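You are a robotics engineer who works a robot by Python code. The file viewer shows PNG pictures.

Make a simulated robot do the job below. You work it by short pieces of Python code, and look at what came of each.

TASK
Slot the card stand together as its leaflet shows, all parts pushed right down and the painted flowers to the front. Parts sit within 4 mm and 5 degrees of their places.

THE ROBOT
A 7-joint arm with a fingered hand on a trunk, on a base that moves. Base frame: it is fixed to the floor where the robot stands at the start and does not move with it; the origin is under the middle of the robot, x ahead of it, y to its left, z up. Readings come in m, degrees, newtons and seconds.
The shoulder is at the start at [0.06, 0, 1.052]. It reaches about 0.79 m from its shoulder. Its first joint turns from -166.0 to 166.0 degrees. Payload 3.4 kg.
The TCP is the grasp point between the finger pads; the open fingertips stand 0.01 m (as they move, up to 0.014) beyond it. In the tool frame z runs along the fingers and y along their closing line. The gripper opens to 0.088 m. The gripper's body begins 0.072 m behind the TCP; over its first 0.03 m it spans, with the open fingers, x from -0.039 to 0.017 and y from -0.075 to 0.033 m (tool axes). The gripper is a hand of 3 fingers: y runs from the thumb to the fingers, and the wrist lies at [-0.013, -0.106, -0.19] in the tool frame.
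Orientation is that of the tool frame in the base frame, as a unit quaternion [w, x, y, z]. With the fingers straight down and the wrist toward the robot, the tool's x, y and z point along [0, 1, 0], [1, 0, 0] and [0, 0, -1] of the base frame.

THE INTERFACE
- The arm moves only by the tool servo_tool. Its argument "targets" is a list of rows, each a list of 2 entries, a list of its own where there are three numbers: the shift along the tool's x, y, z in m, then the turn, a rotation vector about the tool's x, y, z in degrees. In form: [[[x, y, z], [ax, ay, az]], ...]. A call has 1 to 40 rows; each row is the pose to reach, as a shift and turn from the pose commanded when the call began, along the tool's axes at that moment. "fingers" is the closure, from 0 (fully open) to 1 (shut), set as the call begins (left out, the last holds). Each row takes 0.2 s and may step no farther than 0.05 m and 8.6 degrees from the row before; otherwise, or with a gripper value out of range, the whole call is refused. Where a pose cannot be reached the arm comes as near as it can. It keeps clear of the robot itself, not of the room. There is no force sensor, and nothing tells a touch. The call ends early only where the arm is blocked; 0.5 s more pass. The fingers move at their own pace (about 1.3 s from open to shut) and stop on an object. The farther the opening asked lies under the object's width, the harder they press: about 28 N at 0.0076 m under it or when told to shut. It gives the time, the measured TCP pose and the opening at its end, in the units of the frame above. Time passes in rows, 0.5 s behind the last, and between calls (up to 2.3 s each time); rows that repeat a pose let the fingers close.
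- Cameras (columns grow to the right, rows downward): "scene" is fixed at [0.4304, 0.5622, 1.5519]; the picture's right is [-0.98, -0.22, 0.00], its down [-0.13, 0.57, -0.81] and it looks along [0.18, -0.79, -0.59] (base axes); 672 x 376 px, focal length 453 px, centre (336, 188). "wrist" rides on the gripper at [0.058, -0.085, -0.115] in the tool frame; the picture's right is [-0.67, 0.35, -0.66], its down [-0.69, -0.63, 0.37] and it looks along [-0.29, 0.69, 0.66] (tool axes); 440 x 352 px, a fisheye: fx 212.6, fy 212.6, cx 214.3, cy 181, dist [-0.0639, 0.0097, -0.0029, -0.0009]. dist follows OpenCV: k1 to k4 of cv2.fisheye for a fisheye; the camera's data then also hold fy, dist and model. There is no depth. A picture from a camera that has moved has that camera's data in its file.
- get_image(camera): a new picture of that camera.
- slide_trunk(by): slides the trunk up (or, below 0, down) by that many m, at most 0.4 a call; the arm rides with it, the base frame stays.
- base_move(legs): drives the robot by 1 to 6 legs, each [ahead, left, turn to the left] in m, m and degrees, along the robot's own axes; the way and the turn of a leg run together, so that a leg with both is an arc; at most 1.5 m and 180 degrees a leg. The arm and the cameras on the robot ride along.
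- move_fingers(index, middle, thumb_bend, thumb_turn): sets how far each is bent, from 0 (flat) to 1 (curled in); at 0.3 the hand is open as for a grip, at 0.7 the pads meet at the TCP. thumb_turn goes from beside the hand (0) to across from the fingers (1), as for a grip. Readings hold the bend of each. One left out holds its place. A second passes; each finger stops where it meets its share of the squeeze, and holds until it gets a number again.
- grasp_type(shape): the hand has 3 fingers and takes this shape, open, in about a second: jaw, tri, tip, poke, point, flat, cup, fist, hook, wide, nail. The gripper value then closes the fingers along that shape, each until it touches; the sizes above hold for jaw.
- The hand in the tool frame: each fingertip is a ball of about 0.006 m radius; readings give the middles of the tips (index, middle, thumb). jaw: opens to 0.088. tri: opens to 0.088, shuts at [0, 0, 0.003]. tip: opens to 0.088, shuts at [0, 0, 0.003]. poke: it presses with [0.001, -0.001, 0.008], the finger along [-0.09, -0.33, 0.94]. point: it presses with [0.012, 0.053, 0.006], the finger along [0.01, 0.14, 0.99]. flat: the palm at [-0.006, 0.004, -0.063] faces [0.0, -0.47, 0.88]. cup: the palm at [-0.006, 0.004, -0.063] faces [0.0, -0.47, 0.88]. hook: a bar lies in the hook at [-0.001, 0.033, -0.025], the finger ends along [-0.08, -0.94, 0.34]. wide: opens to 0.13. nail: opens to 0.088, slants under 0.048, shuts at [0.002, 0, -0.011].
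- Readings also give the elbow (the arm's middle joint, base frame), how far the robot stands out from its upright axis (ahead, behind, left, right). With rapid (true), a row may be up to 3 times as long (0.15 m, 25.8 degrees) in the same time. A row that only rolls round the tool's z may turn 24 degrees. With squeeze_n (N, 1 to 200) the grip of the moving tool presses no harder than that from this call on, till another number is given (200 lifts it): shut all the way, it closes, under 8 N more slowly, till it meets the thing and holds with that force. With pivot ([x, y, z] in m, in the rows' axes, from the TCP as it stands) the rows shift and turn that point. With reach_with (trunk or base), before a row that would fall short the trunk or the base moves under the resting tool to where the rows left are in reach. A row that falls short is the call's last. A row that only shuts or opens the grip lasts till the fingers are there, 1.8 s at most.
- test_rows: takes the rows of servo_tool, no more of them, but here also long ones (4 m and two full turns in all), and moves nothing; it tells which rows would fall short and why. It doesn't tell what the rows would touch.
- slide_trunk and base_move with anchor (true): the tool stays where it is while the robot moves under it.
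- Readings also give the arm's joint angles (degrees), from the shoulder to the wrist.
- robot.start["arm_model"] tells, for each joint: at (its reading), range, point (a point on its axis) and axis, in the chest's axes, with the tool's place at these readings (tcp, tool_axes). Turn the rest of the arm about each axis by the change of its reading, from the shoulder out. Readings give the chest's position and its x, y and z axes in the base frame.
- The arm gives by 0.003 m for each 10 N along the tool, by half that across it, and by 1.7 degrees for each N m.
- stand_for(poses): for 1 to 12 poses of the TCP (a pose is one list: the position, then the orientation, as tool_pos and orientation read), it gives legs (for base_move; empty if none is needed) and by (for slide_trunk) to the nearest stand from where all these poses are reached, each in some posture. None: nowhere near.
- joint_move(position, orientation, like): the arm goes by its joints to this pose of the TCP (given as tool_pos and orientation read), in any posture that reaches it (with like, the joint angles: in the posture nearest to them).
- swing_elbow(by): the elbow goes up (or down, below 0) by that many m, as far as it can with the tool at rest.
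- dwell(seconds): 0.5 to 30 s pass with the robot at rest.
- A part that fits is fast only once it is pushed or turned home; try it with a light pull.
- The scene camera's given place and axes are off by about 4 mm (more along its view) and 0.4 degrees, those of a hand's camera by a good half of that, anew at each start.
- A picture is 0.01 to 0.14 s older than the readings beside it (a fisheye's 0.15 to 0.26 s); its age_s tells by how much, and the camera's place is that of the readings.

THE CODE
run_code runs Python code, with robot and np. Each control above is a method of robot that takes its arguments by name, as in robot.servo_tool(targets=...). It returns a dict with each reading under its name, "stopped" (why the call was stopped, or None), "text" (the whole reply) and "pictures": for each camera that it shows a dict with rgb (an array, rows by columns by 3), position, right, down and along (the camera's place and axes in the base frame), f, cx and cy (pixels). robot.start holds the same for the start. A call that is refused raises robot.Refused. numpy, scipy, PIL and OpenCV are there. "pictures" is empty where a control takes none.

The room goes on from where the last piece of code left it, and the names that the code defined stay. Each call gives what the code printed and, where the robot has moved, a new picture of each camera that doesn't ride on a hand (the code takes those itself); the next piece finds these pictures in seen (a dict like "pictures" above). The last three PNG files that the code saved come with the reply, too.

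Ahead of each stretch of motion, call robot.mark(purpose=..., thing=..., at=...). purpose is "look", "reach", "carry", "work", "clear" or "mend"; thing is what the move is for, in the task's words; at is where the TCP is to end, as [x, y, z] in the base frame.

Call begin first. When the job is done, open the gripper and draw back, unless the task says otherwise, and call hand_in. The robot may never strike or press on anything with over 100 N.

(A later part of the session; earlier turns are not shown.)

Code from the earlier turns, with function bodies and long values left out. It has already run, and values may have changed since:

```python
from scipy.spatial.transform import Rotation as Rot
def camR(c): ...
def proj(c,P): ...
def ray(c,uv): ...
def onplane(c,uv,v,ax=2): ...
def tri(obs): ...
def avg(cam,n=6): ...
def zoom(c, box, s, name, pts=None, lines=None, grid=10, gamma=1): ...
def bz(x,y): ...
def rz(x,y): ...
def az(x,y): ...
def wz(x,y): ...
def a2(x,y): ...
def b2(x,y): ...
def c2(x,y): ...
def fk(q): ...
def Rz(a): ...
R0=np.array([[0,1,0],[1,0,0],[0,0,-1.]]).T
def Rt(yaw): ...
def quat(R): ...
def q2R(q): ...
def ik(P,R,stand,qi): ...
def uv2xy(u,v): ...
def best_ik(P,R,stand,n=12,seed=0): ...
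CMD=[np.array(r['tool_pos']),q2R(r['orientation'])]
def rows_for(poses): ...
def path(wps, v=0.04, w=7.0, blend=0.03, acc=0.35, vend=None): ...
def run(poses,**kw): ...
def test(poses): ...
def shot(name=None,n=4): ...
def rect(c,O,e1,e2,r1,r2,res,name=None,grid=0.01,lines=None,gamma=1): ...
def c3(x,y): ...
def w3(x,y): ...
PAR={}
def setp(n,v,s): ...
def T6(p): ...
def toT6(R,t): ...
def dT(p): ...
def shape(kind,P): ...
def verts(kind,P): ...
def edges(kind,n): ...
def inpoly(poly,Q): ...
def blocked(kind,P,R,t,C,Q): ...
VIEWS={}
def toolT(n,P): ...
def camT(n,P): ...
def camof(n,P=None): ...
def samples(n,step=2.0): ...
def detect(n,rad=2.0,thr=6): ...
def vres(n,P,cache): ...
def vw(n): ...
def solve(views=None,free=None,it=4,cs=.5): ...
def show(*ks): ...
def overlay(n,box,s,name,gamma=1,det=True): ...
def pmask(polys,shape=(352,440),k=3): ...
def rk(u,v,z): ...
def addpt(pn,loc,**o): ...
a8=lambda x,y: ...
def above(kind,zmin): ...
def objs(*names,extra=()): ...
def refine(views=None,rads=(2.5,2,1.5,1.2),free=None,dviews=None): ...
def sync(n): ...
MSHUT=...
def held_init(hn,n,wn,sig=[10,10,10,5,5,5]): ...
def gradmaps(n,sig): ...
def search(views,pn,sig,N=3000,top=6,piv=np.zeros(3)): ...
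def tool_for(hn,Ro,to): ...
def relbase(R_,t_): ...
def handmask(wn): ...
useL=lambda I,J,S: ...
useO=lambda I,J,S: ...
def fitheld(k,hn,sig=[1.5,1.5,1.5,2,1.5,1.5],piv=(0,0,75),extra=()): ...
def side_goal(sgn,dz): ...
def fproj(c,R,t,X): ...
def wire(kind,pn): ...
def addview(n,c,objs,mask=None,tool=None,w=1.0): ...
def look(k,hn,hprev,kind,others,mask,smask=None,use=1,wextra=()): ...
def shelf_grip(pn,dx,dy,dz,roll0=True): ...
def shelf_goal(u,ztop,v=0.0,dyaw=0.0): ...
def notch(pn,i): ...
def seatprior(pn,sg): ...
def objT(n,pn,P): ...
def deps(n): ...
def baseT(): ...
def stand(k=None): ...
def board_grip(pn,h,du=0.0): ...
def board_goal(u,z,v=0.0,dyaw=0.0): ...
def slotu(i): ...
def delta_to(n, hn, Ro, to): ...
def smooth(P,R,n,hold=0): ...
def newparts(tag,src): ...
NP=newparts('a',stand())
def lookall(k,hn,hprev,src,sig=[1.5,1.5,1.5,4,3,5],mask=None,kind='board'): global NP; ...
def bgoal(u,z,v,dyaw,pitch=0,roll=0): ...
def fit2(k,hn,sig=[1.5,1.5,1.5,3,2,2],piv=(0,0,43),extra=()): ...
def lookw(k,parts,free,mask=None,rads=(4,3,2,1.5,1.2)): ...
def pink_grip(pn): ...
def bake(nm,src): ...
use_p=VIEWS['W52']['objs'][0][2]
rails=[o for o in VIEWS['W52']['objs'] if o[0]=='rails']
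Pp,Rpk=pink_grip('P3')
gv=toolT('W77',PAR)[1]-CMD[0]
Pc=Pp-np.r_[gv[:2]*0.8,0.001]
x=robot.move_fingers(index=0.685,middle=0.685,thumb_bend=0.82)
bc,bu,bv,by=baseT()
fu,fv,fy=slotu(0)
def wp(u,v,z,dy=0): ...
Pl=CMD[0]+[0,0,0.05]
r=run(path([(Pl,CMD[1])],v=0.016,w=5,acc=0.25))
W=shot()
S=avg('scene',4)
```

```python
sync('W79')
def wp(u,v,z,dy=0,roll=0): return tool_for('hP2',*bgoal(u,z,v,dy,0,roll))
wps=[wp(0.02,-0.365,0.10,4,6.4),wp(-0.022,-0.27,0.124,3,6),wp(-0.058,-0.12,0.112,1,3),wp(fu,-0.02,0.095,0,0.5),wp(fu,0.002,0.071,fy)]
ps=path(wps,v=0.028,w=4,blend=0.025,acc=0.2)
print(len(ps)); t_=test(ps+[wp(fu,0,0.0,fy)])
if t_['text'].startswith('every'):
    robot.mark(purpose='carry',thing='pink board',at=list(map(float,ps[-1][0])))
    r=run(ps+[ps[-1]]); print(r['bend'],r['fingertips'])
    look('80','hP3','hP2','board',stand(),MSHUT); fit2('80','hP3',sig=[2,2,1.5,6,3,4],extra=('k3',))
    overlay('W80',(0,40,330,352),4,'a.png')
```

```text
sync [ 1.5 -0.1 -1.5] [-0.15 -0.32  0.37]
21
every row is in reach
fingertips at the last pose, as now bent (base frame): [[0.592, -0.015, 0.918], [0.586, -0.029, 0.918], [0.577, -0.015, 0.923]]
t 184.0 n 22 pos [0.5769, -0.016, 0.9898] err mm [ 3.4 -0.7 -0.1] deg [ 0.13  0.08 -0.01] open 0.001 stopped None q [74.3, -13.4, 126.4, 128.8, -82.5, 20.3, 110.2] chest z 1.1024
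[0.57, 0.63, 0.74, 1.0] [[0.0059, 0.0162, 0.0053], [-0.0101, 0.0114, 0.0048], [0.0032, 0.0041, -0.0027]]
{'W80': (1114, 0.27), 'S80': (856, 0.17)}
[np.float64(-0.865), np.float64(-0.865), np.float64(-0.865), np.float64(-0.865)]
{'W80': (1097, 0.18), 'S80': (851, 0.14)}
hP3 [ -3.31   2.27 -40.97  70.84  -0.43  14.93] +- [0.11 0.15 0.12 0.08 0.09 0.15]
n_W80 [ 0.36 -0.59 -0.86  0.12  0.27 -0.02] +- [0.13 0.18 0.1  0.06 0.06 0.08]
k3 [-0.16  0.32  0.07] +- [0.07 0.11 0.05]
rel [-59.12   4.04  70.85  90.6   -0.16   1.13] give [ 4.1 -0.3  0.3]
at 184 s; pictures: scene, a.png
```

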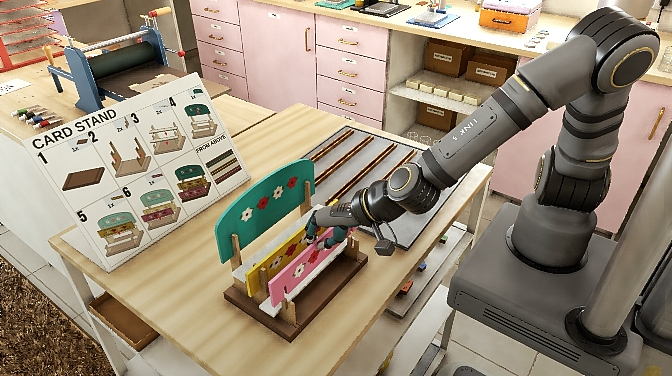

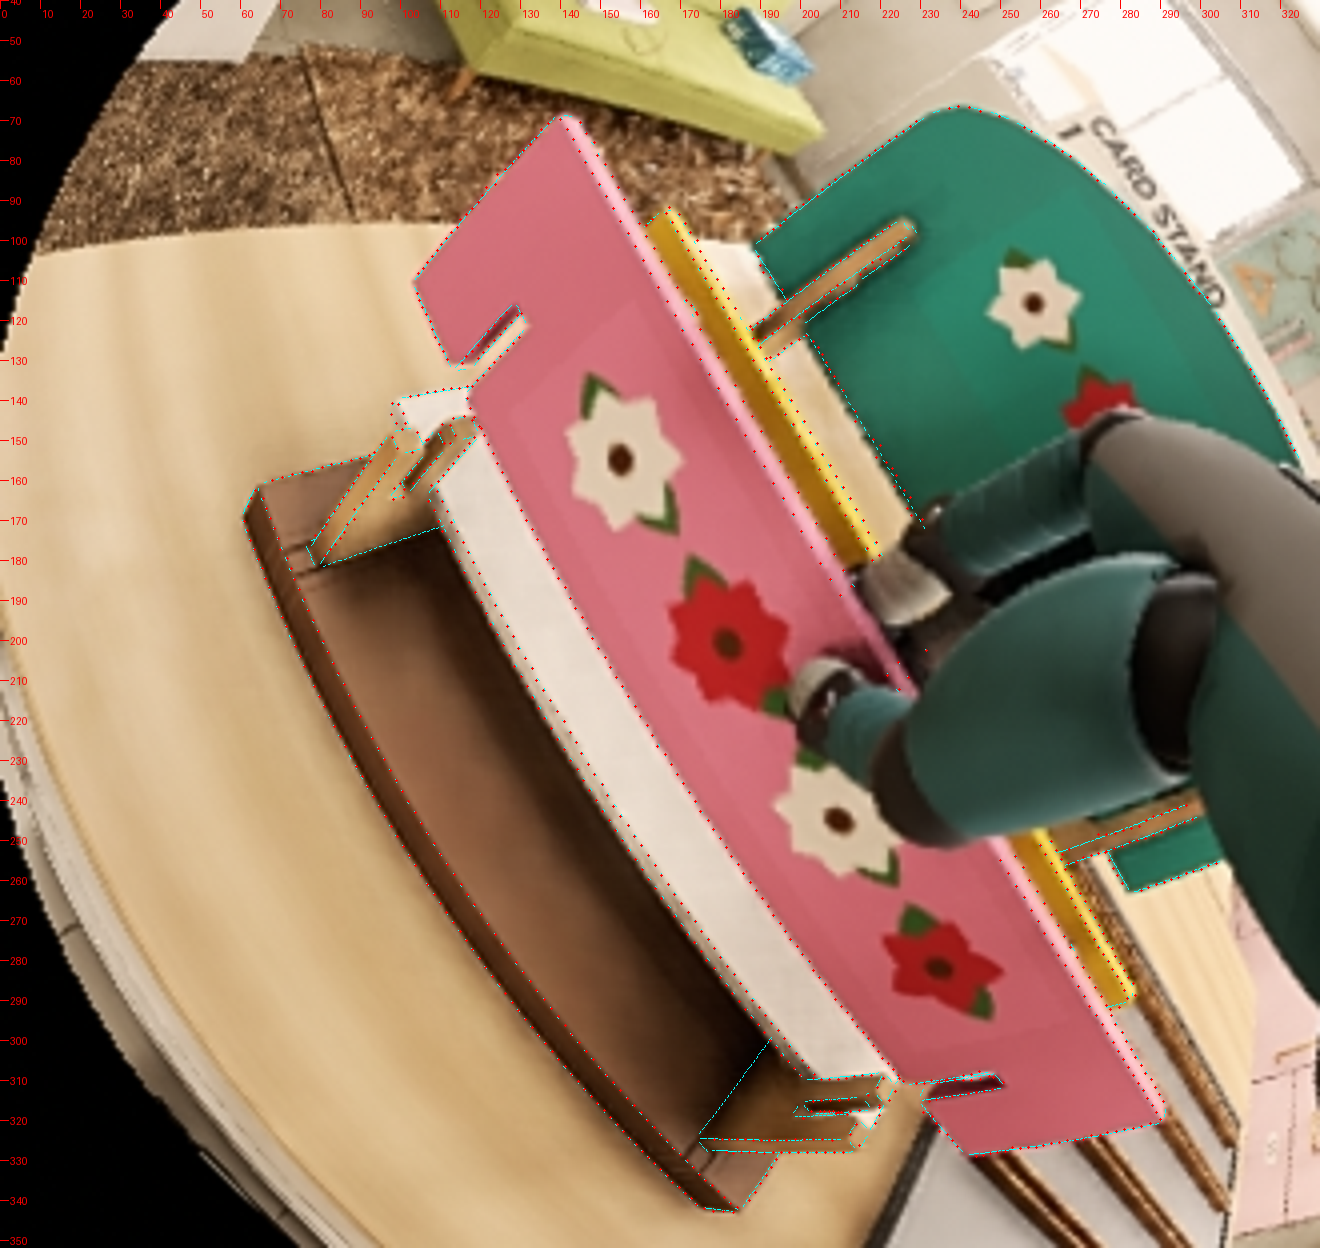

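```python
am=robot.start['arm_model']; print(am); print(r['text'])
fu,fv,fy=slotu(0)
Ro,to=bgoal(fu,0.0605,0.0016,fy); P,R=delta_to('W80','hP3',Ro,to); print(P-CMD[0],np.degrees(Rot.from_matrix(R@CMD[1].T).as_rotvec()))
for d_ in (0,0.005,0.01,0.02,0.03):
    t_=test([(P-d_*bu,R),(P-d_*bu-[0,0,0.03],R),(P-d_*bu-[0,0,0.062],R)])
```

```text
{'at': [72.94, 1.9, -8.34, 90.49, 37.11, 82.86, -84.44], 'range': [[-164.0, 164.0], [-84.0, 118.0], [-147.0, 147.0], [2.0, 147.0], [-164.0, 164.0], [-115.0, 115.0], [-172.0, 172.0]], 'point': [[0.0607, 0.0, -0.1532], [0.0608, 0.0, 0.0003], [0.0617, -0.0025, 0.0784], [0.0688, -0.0422, 0.2594], [0.0842, -0.1417, 0.2895], [0.1162, -0.3503, 0.2807], [0.1583, -0.3503, 0.2248]], 'axis': [[-0.0008, 0.0, -1.0], [0.956, 0.2933, -0.0008], [0.0105, -0.0318, 0.9994], [0.9884, 0.1517, -0.0056], [0.1513, -0.9876, -0.0415], [0.7954, 0.0967, 0.5984], [0.6012, -0.0002, -0.7991]], 'slides': [False, False, False, False, False, False, False], 'tcp': [0.2219, -0.3377, 0.0908], 'tool_axes': [[0.0003, 1.0, -0.0001], [1.0, -0.0003, -0.0008], [-0.0008, -0.0001, -1.0]]}
time_s: 184.0
tool_pos: [0.5769, -0.016, 0.9898]
orientation: [0.113, 0.728, 0.675, 0.047]
opening: 0.001
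shape: fingers
bend: [0.57, 0.63, 0.74, 1.0]
fingertips: [[0.0059, 0.0162, 0.0053], [-0.0101, 0.0114, 0.0048], [0.0032, 0.0041, -0.0027]]
joint angles: [74.3, -13.4, 126.4, 128.8, -82.5, 20.3, 110.2]
elbow: [0.2058, -0.0848, 1.3526]
joints allow a turn about the tool's z of: [170.0, -20.0]
trunk travel left (down, up): [-0.575, 0.015]
robot x, y, heading: [0.1096, -0.1376, -23.4]
stands out: [0.417, 0.271, 0.339, 0.276]
chest position: [0.1103, -0.1359, 1.1024]
chest axes: [[0.9156, -0.4021, 0.0006], [0.4021, 0.9156, -0.001], [-0.0001, 0.0012, 1.0]]
slots [array([-61.93, 100.08,  45.74]), array([ -62.5 , -100.29,   45.95])]
[-0.0045 -0.0005 -0.0104] [-0.5949 -0.9689 -0.7643]
every row is in reach
fingertips at the last pose, as now bent (base frame): [[0.588, -0.013, 0.917], [0.582, -0.028, 0.917], [0.574, -0.014, 0.922]]
every row is in reach
fingertips at the last pose, as now bent (base frame): [[0.584, -0.011, 0.917], [0.577, -0.026, 0.917], [0.569, -0.012, 0.922]]
every row is in reach
fingertips at the last pose, as now bent (base frame): [[0.579, -0.009, 0.917], [0.573, -0.024, 0.917], [0.564, -0.01, 0.922]]
every row is in reach
fingertips at the last pose, as now bent (base frame): [[0.57, -0.004, 0.917], [0.564, -0.02, 0.917], [0.555, -0.006, 0.922]]
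every row is in reach
fingertips at the last pose, as now bent (base frame): [[0.561, 0.0, 0.917], [0.555, -0.016, 0.917], [0.546, -0.001, 0.922]]
at 184 s; pictures: scene
```

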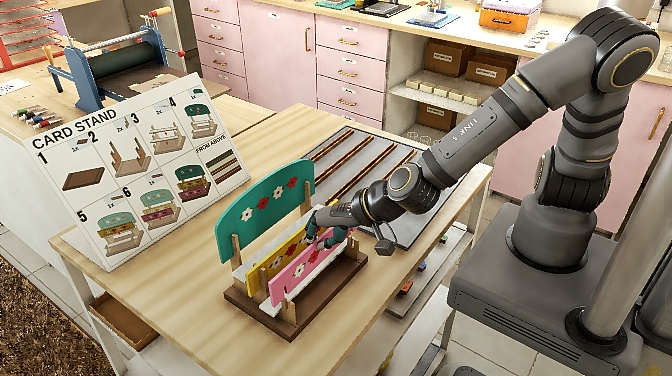

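```python
robot.mark(purpose='carry',thing='pink board',at=list(map(float,P)))
r=run(smooth(P,R,4,0)); print(r['bend'],r['fingertips'])
look('81','hP4','hP3','board',stand(),MSHUT); fit2('81','hP4')
overlay('W81',(0,40,330,352),4,'a.png')
```

```text
t 185.2 n 4 pos [0.5704, -0.0156, 0.9797] err mm [1.4 0.2 0.2] deg [-0.18  0.05 -0.21] open 0.001 stopped None q [69.1, -16.5, 122.3, 130.4, -86.2, 20.4, 117.3] chest z 1.1016
[0.57, 0.63, 0.74, 1.0] [[0.0059, 0.0162, 0.0053], [-0.0101, 0.0114, 0.0048], [0.0032, 0.0041, -0.0027]]
{'W81': (1091, 0.22), 'S81': (881, 0.15)}
[np.float64(-0.841), np.float64(-0.84), np.float64(-0.84), np.float64(-0.84)]
{'W81': (1079, 0.2), 'S81': (878, 0.15)}
hP4 [ -3.4    2.19 -40.88  70.88  -0.42  14.93] +- [0.1  0.15 0.12 0.07 0.09 0.15]
n_W81 [ 0.21 -0.26  1.18  0.1   0.2   0.05] +- [0.1  0.16 0.11 0.06 0.06 0.07]
rel [-63.16   0.27  62.24  89.6    0.34  -0.26] give [ 2.7 -0.7  1.9]
at 185 s; pictures: scene, a.png
```

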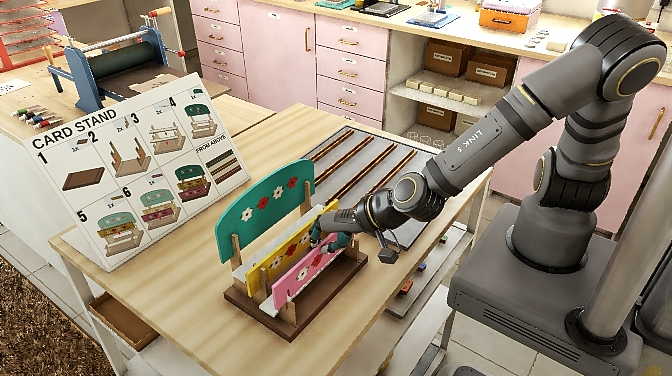

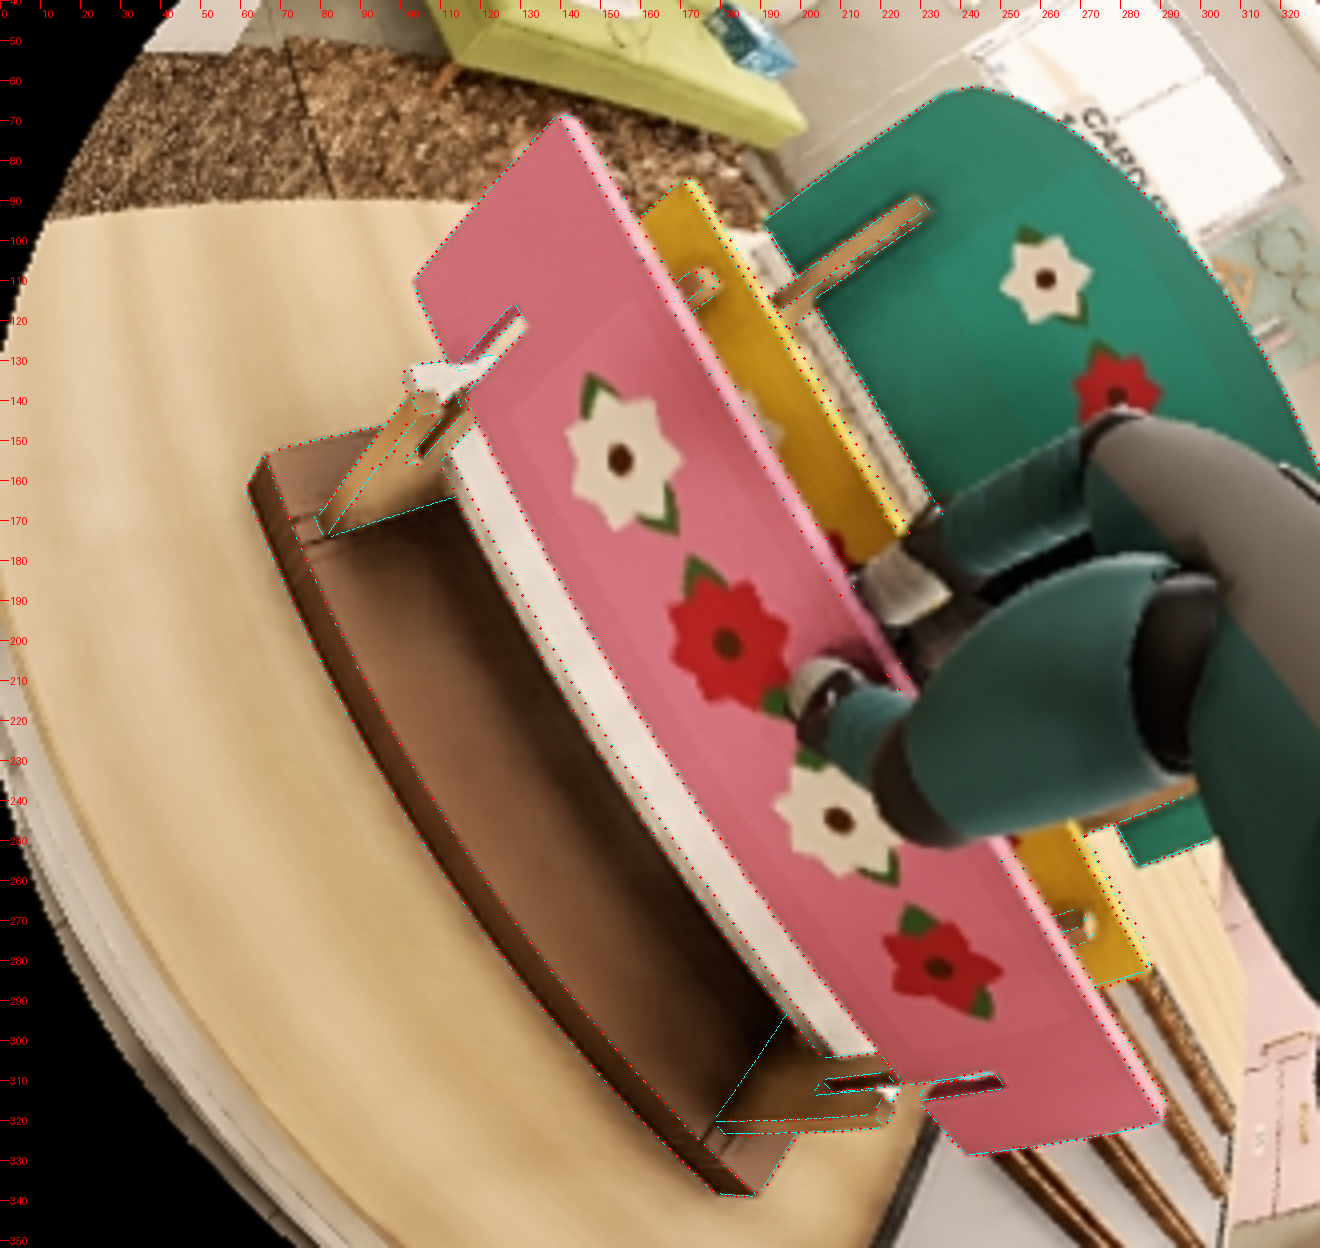

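```python
lookall('82','hP5','hP4',stand(),sig=[.5,.5,.5,.5,.5,.5])
overlay('W82',(170,230,310,345),9,'a.png')
overlay('W82',(50,70,240,200),7,'b.png')
overlay('S82',(200,130,380,350),6,'c.png')
```

```text
{'W82': (1091, 0.21), 'S82': (879, 0.15)}
[np.float64(-0.837), np.float64(-0.837), np.float64(-0.837), np.float64(-0.837)]
{'W82': (1071, 0.12), 'S82': (876, 0.13)}
A_82 [ -0.15 100.38 -14.1    0.02  -0.16  -0.05]
B_82 [  -0.15 -100.88  -14.34   -0.     -0.02   -0.16]
L1_82 [-32.12   0.56  31.8   89.6    0.48  -0.38]
L2_82 [30.48 -0.37 76.71 89.79  0.15 -0.  ]
G_82 [61.44  0.36 97.25 89.86  0.28  0.07]
YF_82 [ 0.2   0.69 50.99 89.84  0.05 -0.68]
hP5 [ -3.32   2.25 -40.97  70.82  -0.36  15.01] +- [0.11 0.16 0.12 0.08 0.1  0.16]
n_W82 [ 0.07 -0.03  1.22  0.13  0.21  0.14] +- [0.21 0.28 0.26 0.09 0.1  0.08]
rel [-63.33   0.54  62.21  89.62   0.35  -0.15] give [ 2.6 -0.5  1.9]
at 185 s; pictures: a.png, b.png, c.png
```

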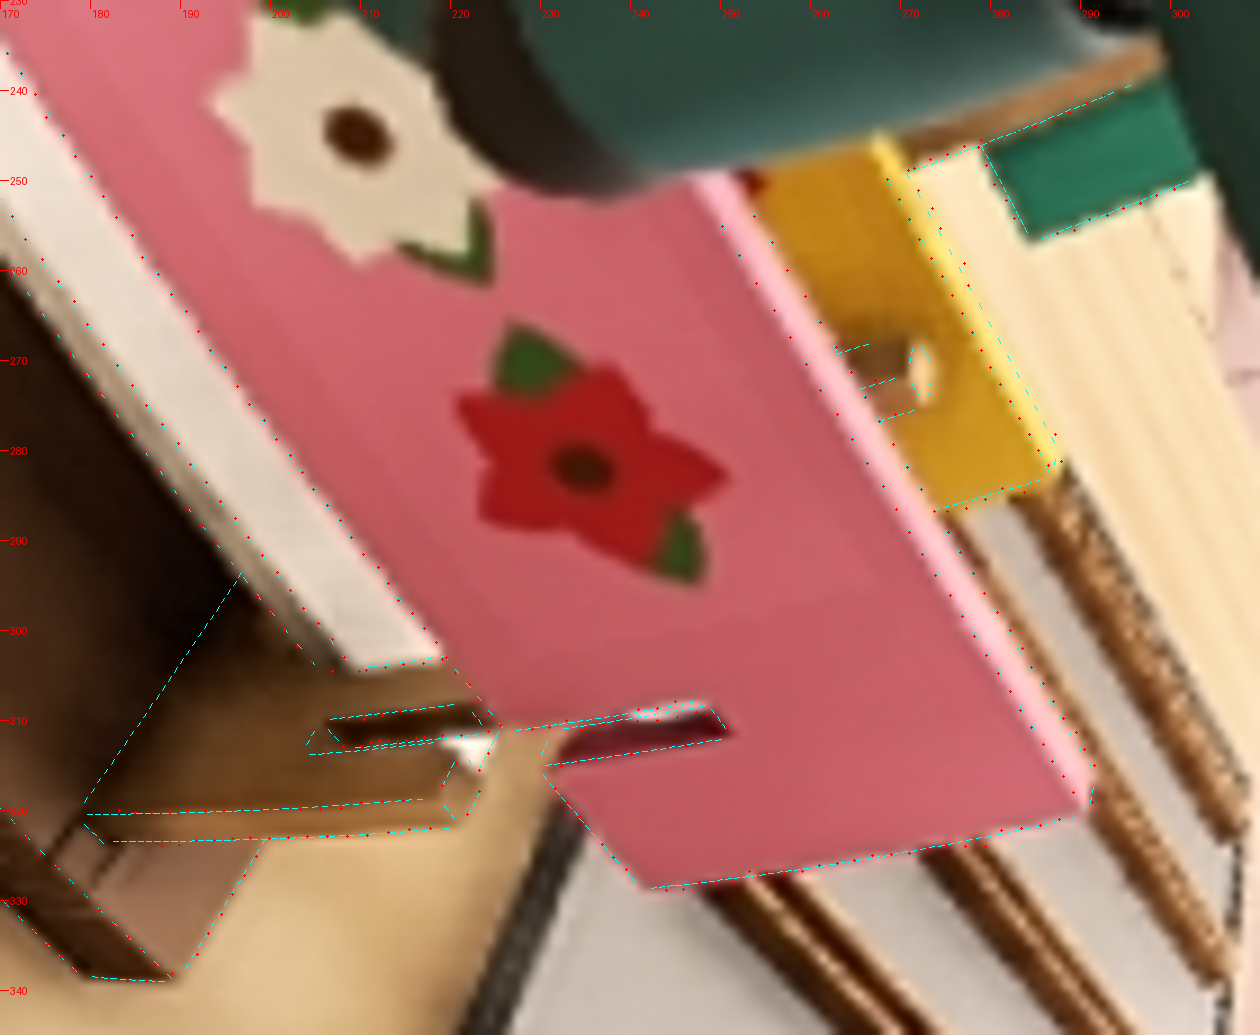

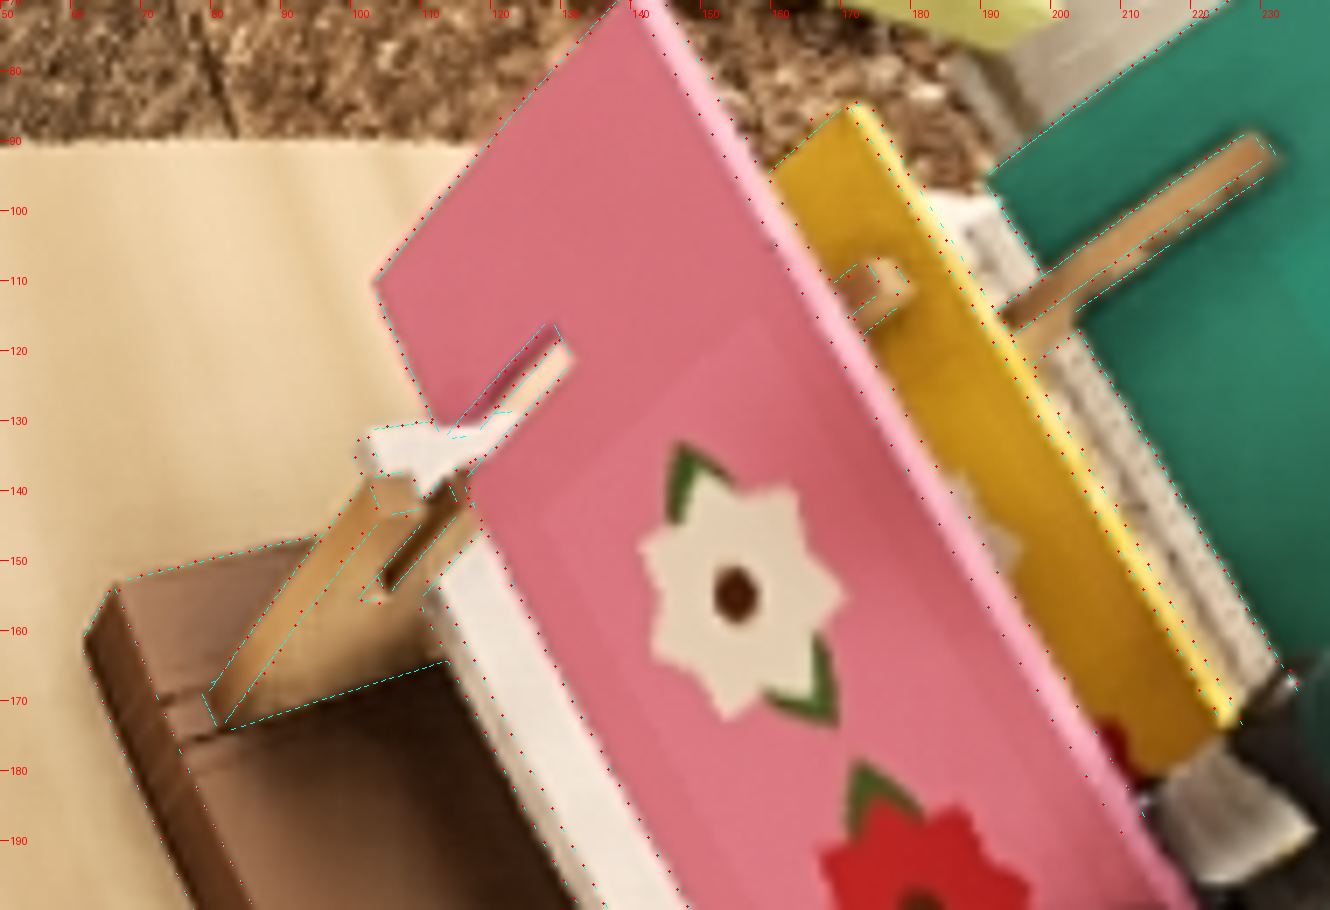

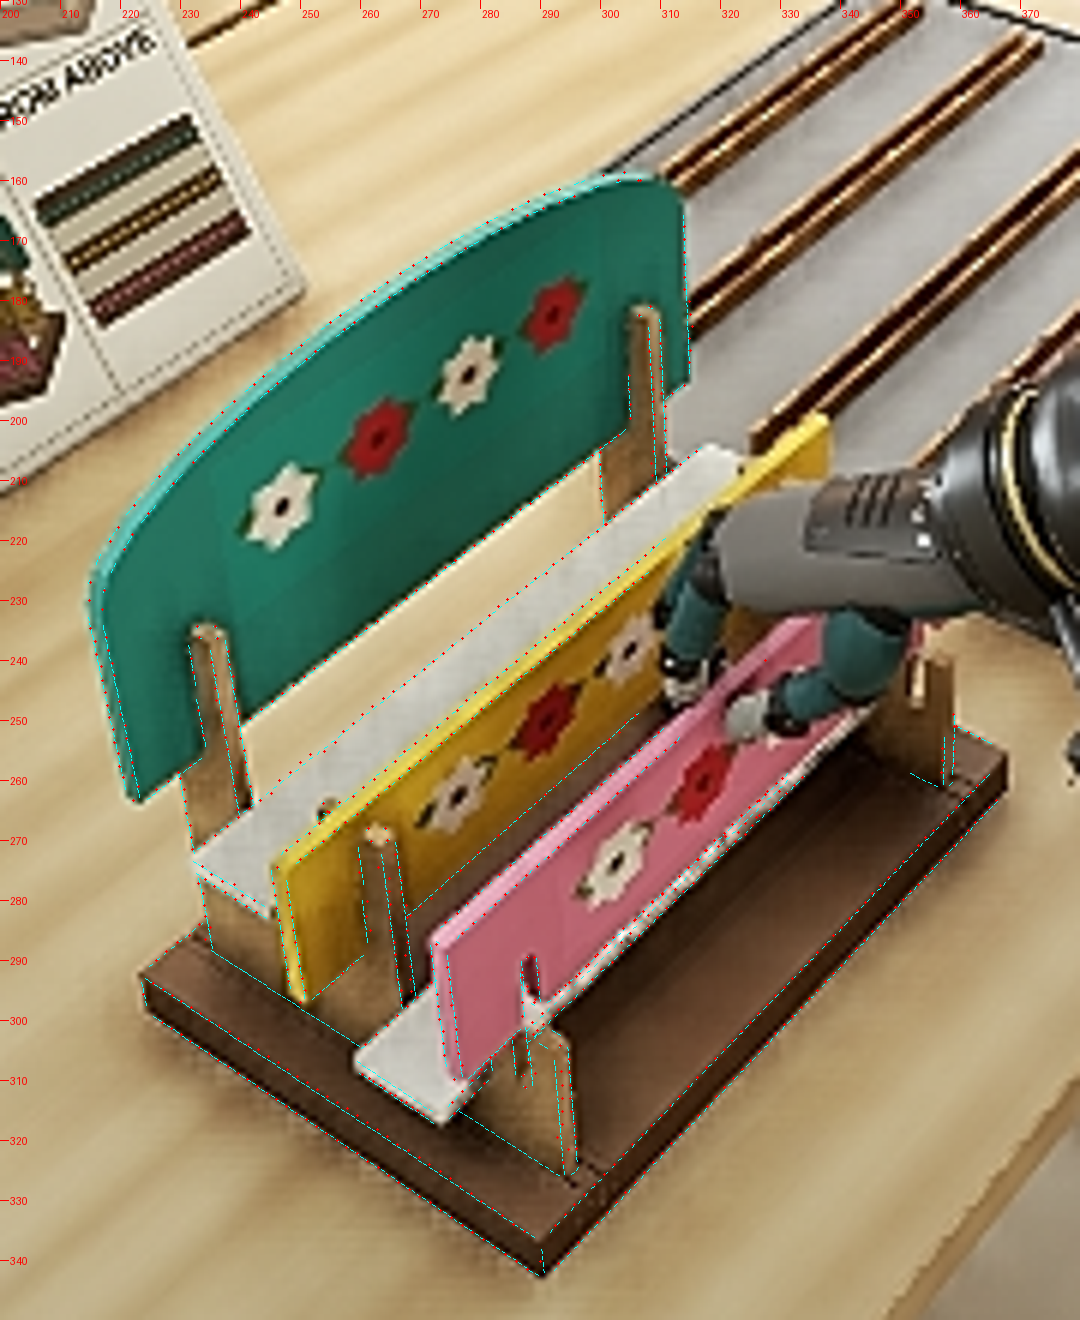

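```python
Ro1,to1=bgoal(-0.0623,0.0515,0.0015,-0.1); P1,R1=delta_to('W82','hP5',Ro1,to1)
Ro,to=bgoal(-0.0623,0.036,0.0004,-0.1); P,R=delta_to('W82','hP5',Ro,to)
print(P1-CMD[0],P-CMD[0],np.degrees(Rot.from_matrix(R@CMD[1].T).as_rotvec()))
ps=path([(P1,R1),(P,R)],v=0.005,w=2,blend=0.003,acc=0.4)
robot.mark(purpose='carry',thing='pink board',at=list(map(float,P)))
r=run(ps); print(r['bend'],r['fingertips'])
ST=list(NP)
look('83','hP6','hP5','board',ST,MSHUT); fit2('83','hP6')
overlay('W83',(0,40,330,352),4,'a.png')
```

```text
[ 0.0013  0.0002 -0.0107] [ 0.0009 -0.0008 -0.0262] [ 0.3834 -0.0081  0.2796]
t 187.2 n 7 pos [0.5723, -0.0175, 0.9546] err mm [ 2.4 -0.9  1.3] deg [-0.15  0.12 -0.52] open 0.001 stopped None q [70.6, -23.9, 123.1, 131.0, -97.6, 16.0, 134.0] chest z 1.1016
[0.57, 0.63, 0.74, 1.0] [[0.0059, 0.0162, 0.0053], [-0.0101, 0.0114, 0.0048], [0.0032, 0.0041, -0.0027]]
{'W83': (975, 0.16), 'S83': (851, 0.14)}
[np.float64(-0.86), np.float64(-0.859), np.float64(-0.859), np.float64(-0.859)]
{'W83': (969, 0.14), 'S83': (853, 0.13)}
hP6 [ -3.52   2.57 -41.01  70.83  -0.45  15.48] +- [0.11 0.16 0.12 0.07 0.08 0.15]
n_W83 [0.06 0.04 0.67 0.09 0.04 0.08] +- [0.08 0.13 0.12 0.06 0.06 0.06]
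rel [-63.31   0.55  34.84  89.61  -0.09   0.42] give [ 1.8 -0.2  0.9]
at 187 s; pictures: scene, a.png
```

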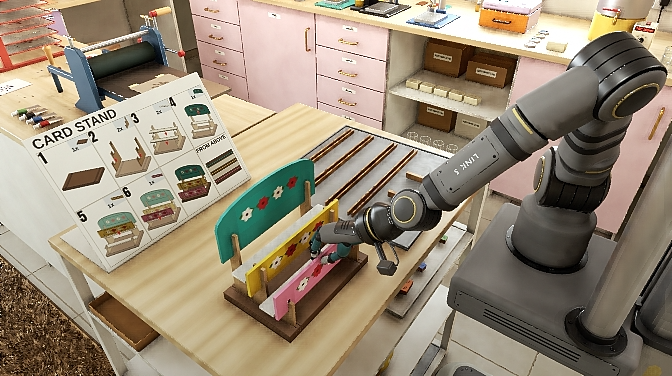

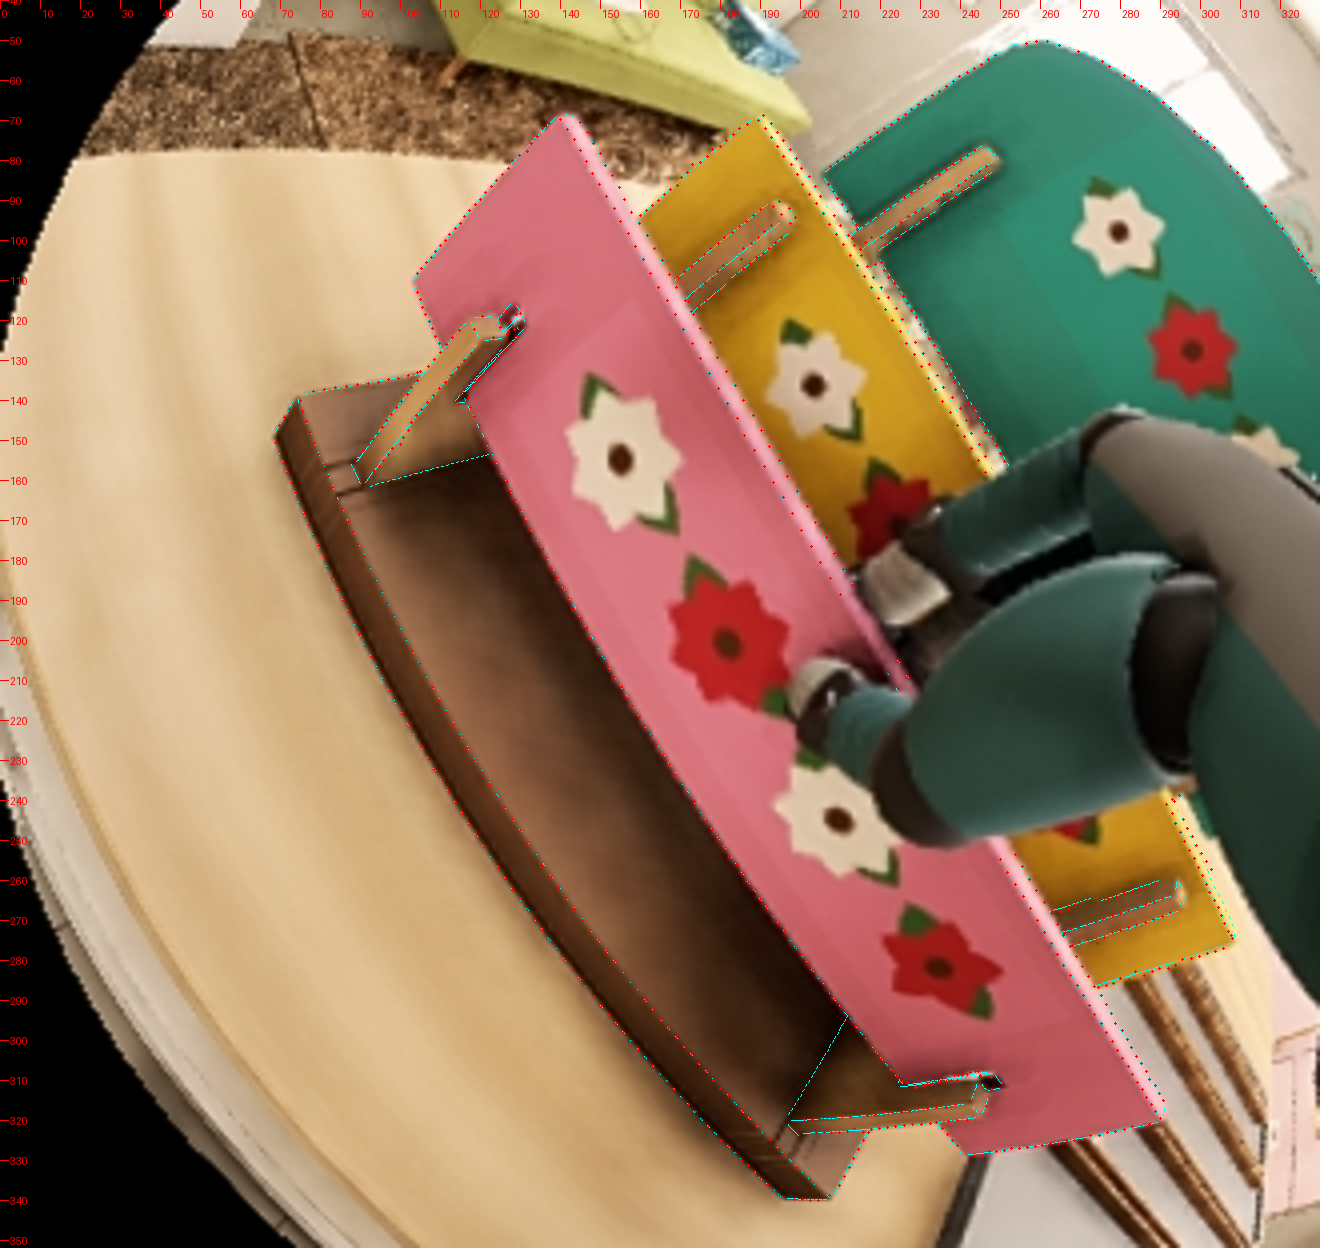

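```python
d=-0.0005*bv+0.0006*bu
ps=[(CMD[0]+d+[0,0,-z],CMD[1]) for z in (0.002,0.0045,0.007,0.0095)]
robot.mark(purpose='work',thing='pink board',at=list(map(float,ps[-1][0])))
r=run(ps); print(r['bend'],r['fingertips'])
look('84','hP7','hP6','board',ST,MSHUT); fit2('84','hP7')
overlay('W84',(0,40,330,352),4,'a.png')
```

```text
t 188.4 n 4 pos [0.5718, -0.0178, 0.9464] err mm [ 1.6 -0.5  2.6] deg [-0.07  0.04 -0.5 ] open 0.001 stopped None q [72.2, -25.3, 124.6, 131.3, -103.1, 15.8, 140.4] chest z 1.1017
[0.57, 0.63, 0.74, 1.0] [[0.004, 0.0179, 0.0048], [-0.0101, 0.0114, 0.0048], [0.0032, 0.0041, -0.0027]]
{'W84': (958, 0.32), 'S84': (850, 0.21)}
[np.float64(-0.878), np.float64(-0.878), np.float64(-0.878), np.float64(-0.878)]
{'W84': (946, 0.18), 'S84': (851, 0.18)}
hP7 [ -3.28   3.34 -41.06  70.3   -1.61  15.5 ] +- [0.11 0.17 0.12 0.08 0.09 0.15]
n_W84 [ 0.74  1.46  1.01 -0.12  0.13  0.2 ] +- [0.09 0.13 0.14 0.07 0.06 0.07]
rel [-62.59   0.77  27.58  89.47  -1.19   0.48] give [ 2.  -0.3  3.2]
at 188 s; pictures: scene, a.png
```

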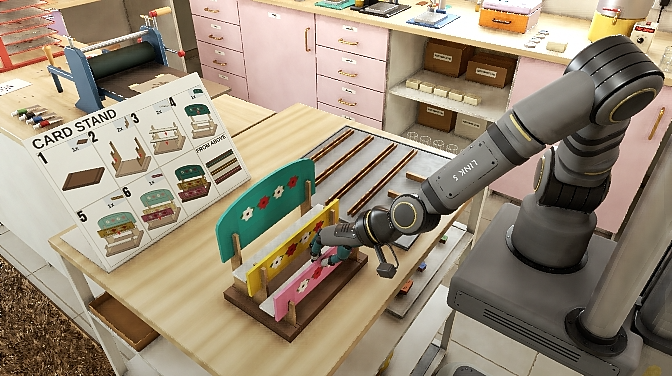

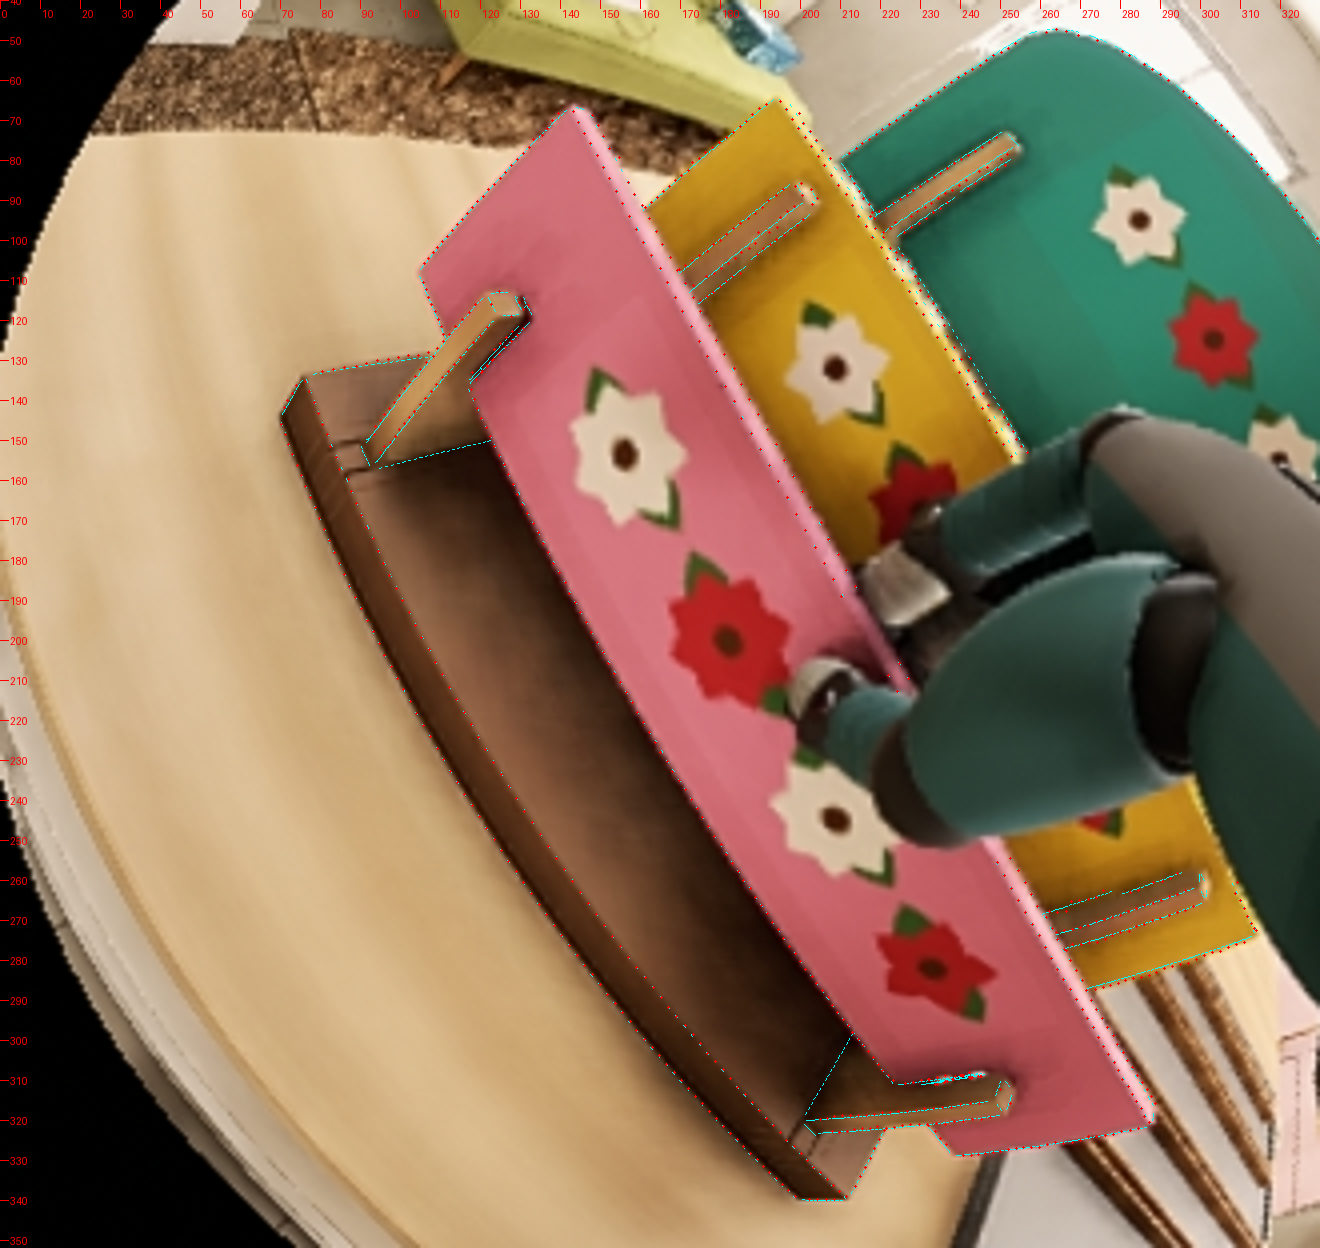

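```python
lookall('85','hP8','hP7',ST,sig=[.5,.5,.5,.5,.5,.5])
def cross(view,hn,i,parts):
    Rb,tb=objT(view,hn,PAR)
    for pn,sx in((parts[1][1],1),(parts[2][1],-1)):
        Rs,ts=T6(PAR[pn]); f=lambda p:(Rs.T@(Rb@np.array(p)+tb-ts)*1000-[(i-1)*62.2,0,45.1+45.2*i]).round(2)
        print(pn,'slot mouth',f([sx*0.09995,0,0]),'slot top',f([sx*0.09995,0,0.0252]))
cross('W85','hP8',0,NP)
overlay('W85',(80,90,160,170),14,'a.png'); zoom(VIEWS['W85']['c'],(80,90,160,170),14,'b.png')
overlay('S85',(240,270,330,345),12,'c.png')
```

```text
{'W85': (969, 0.2), 'S85': (855, 0.19)}
[np.float64(-0.859), np.float64(-0.859), np.float64(-0.858), np.float64(-0.856)]
{'W85': (932, 0.13), 'S85': (850, 0.11)}
A_85 [ -0.19 100.46 -13.9    0.07  -0.06   0.8 ]
B_85 [  -0.13 -101.    -13.74    0.     -0.13    0.34]
L1_85 [-32.13  -0.2   32.21  89.81   0.3   -0.45]
L2_85 [30.32 -1.06 77.05 89.83  0.04  0.03]
G_85 [61.77 -1.42 97.13 89.92  0.22 -0.  ]
YF_85 [-0.49 -0.63 51.98 89.55  0.51 -0.59]
hP8 [ -3.21   3.56 -41.06  70.21  -1.51  15.49] +- [0.11 0.18 0.12 0.08 0.09 0.15]
n_W85 [0.39 0.42 0.86 0.11 0.08 0.19] +- [0.17 0.25 0.22 0.09 0.11 0.08]
rel [-62.52   0.07  27.44  89.34  -1.34   0.51] give [ 1.6 -1.3  3. ]
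A_85 slot mouth [ 1.06  0.22 -1.35] slot top [ 1.31 -0.03 23.84]
B_85 slot mouth [-1.25  1.39 -6.12] slot top [-0.97  0.95 19.07]
at 188 s; pictures: a.png, b.png, c.png
```

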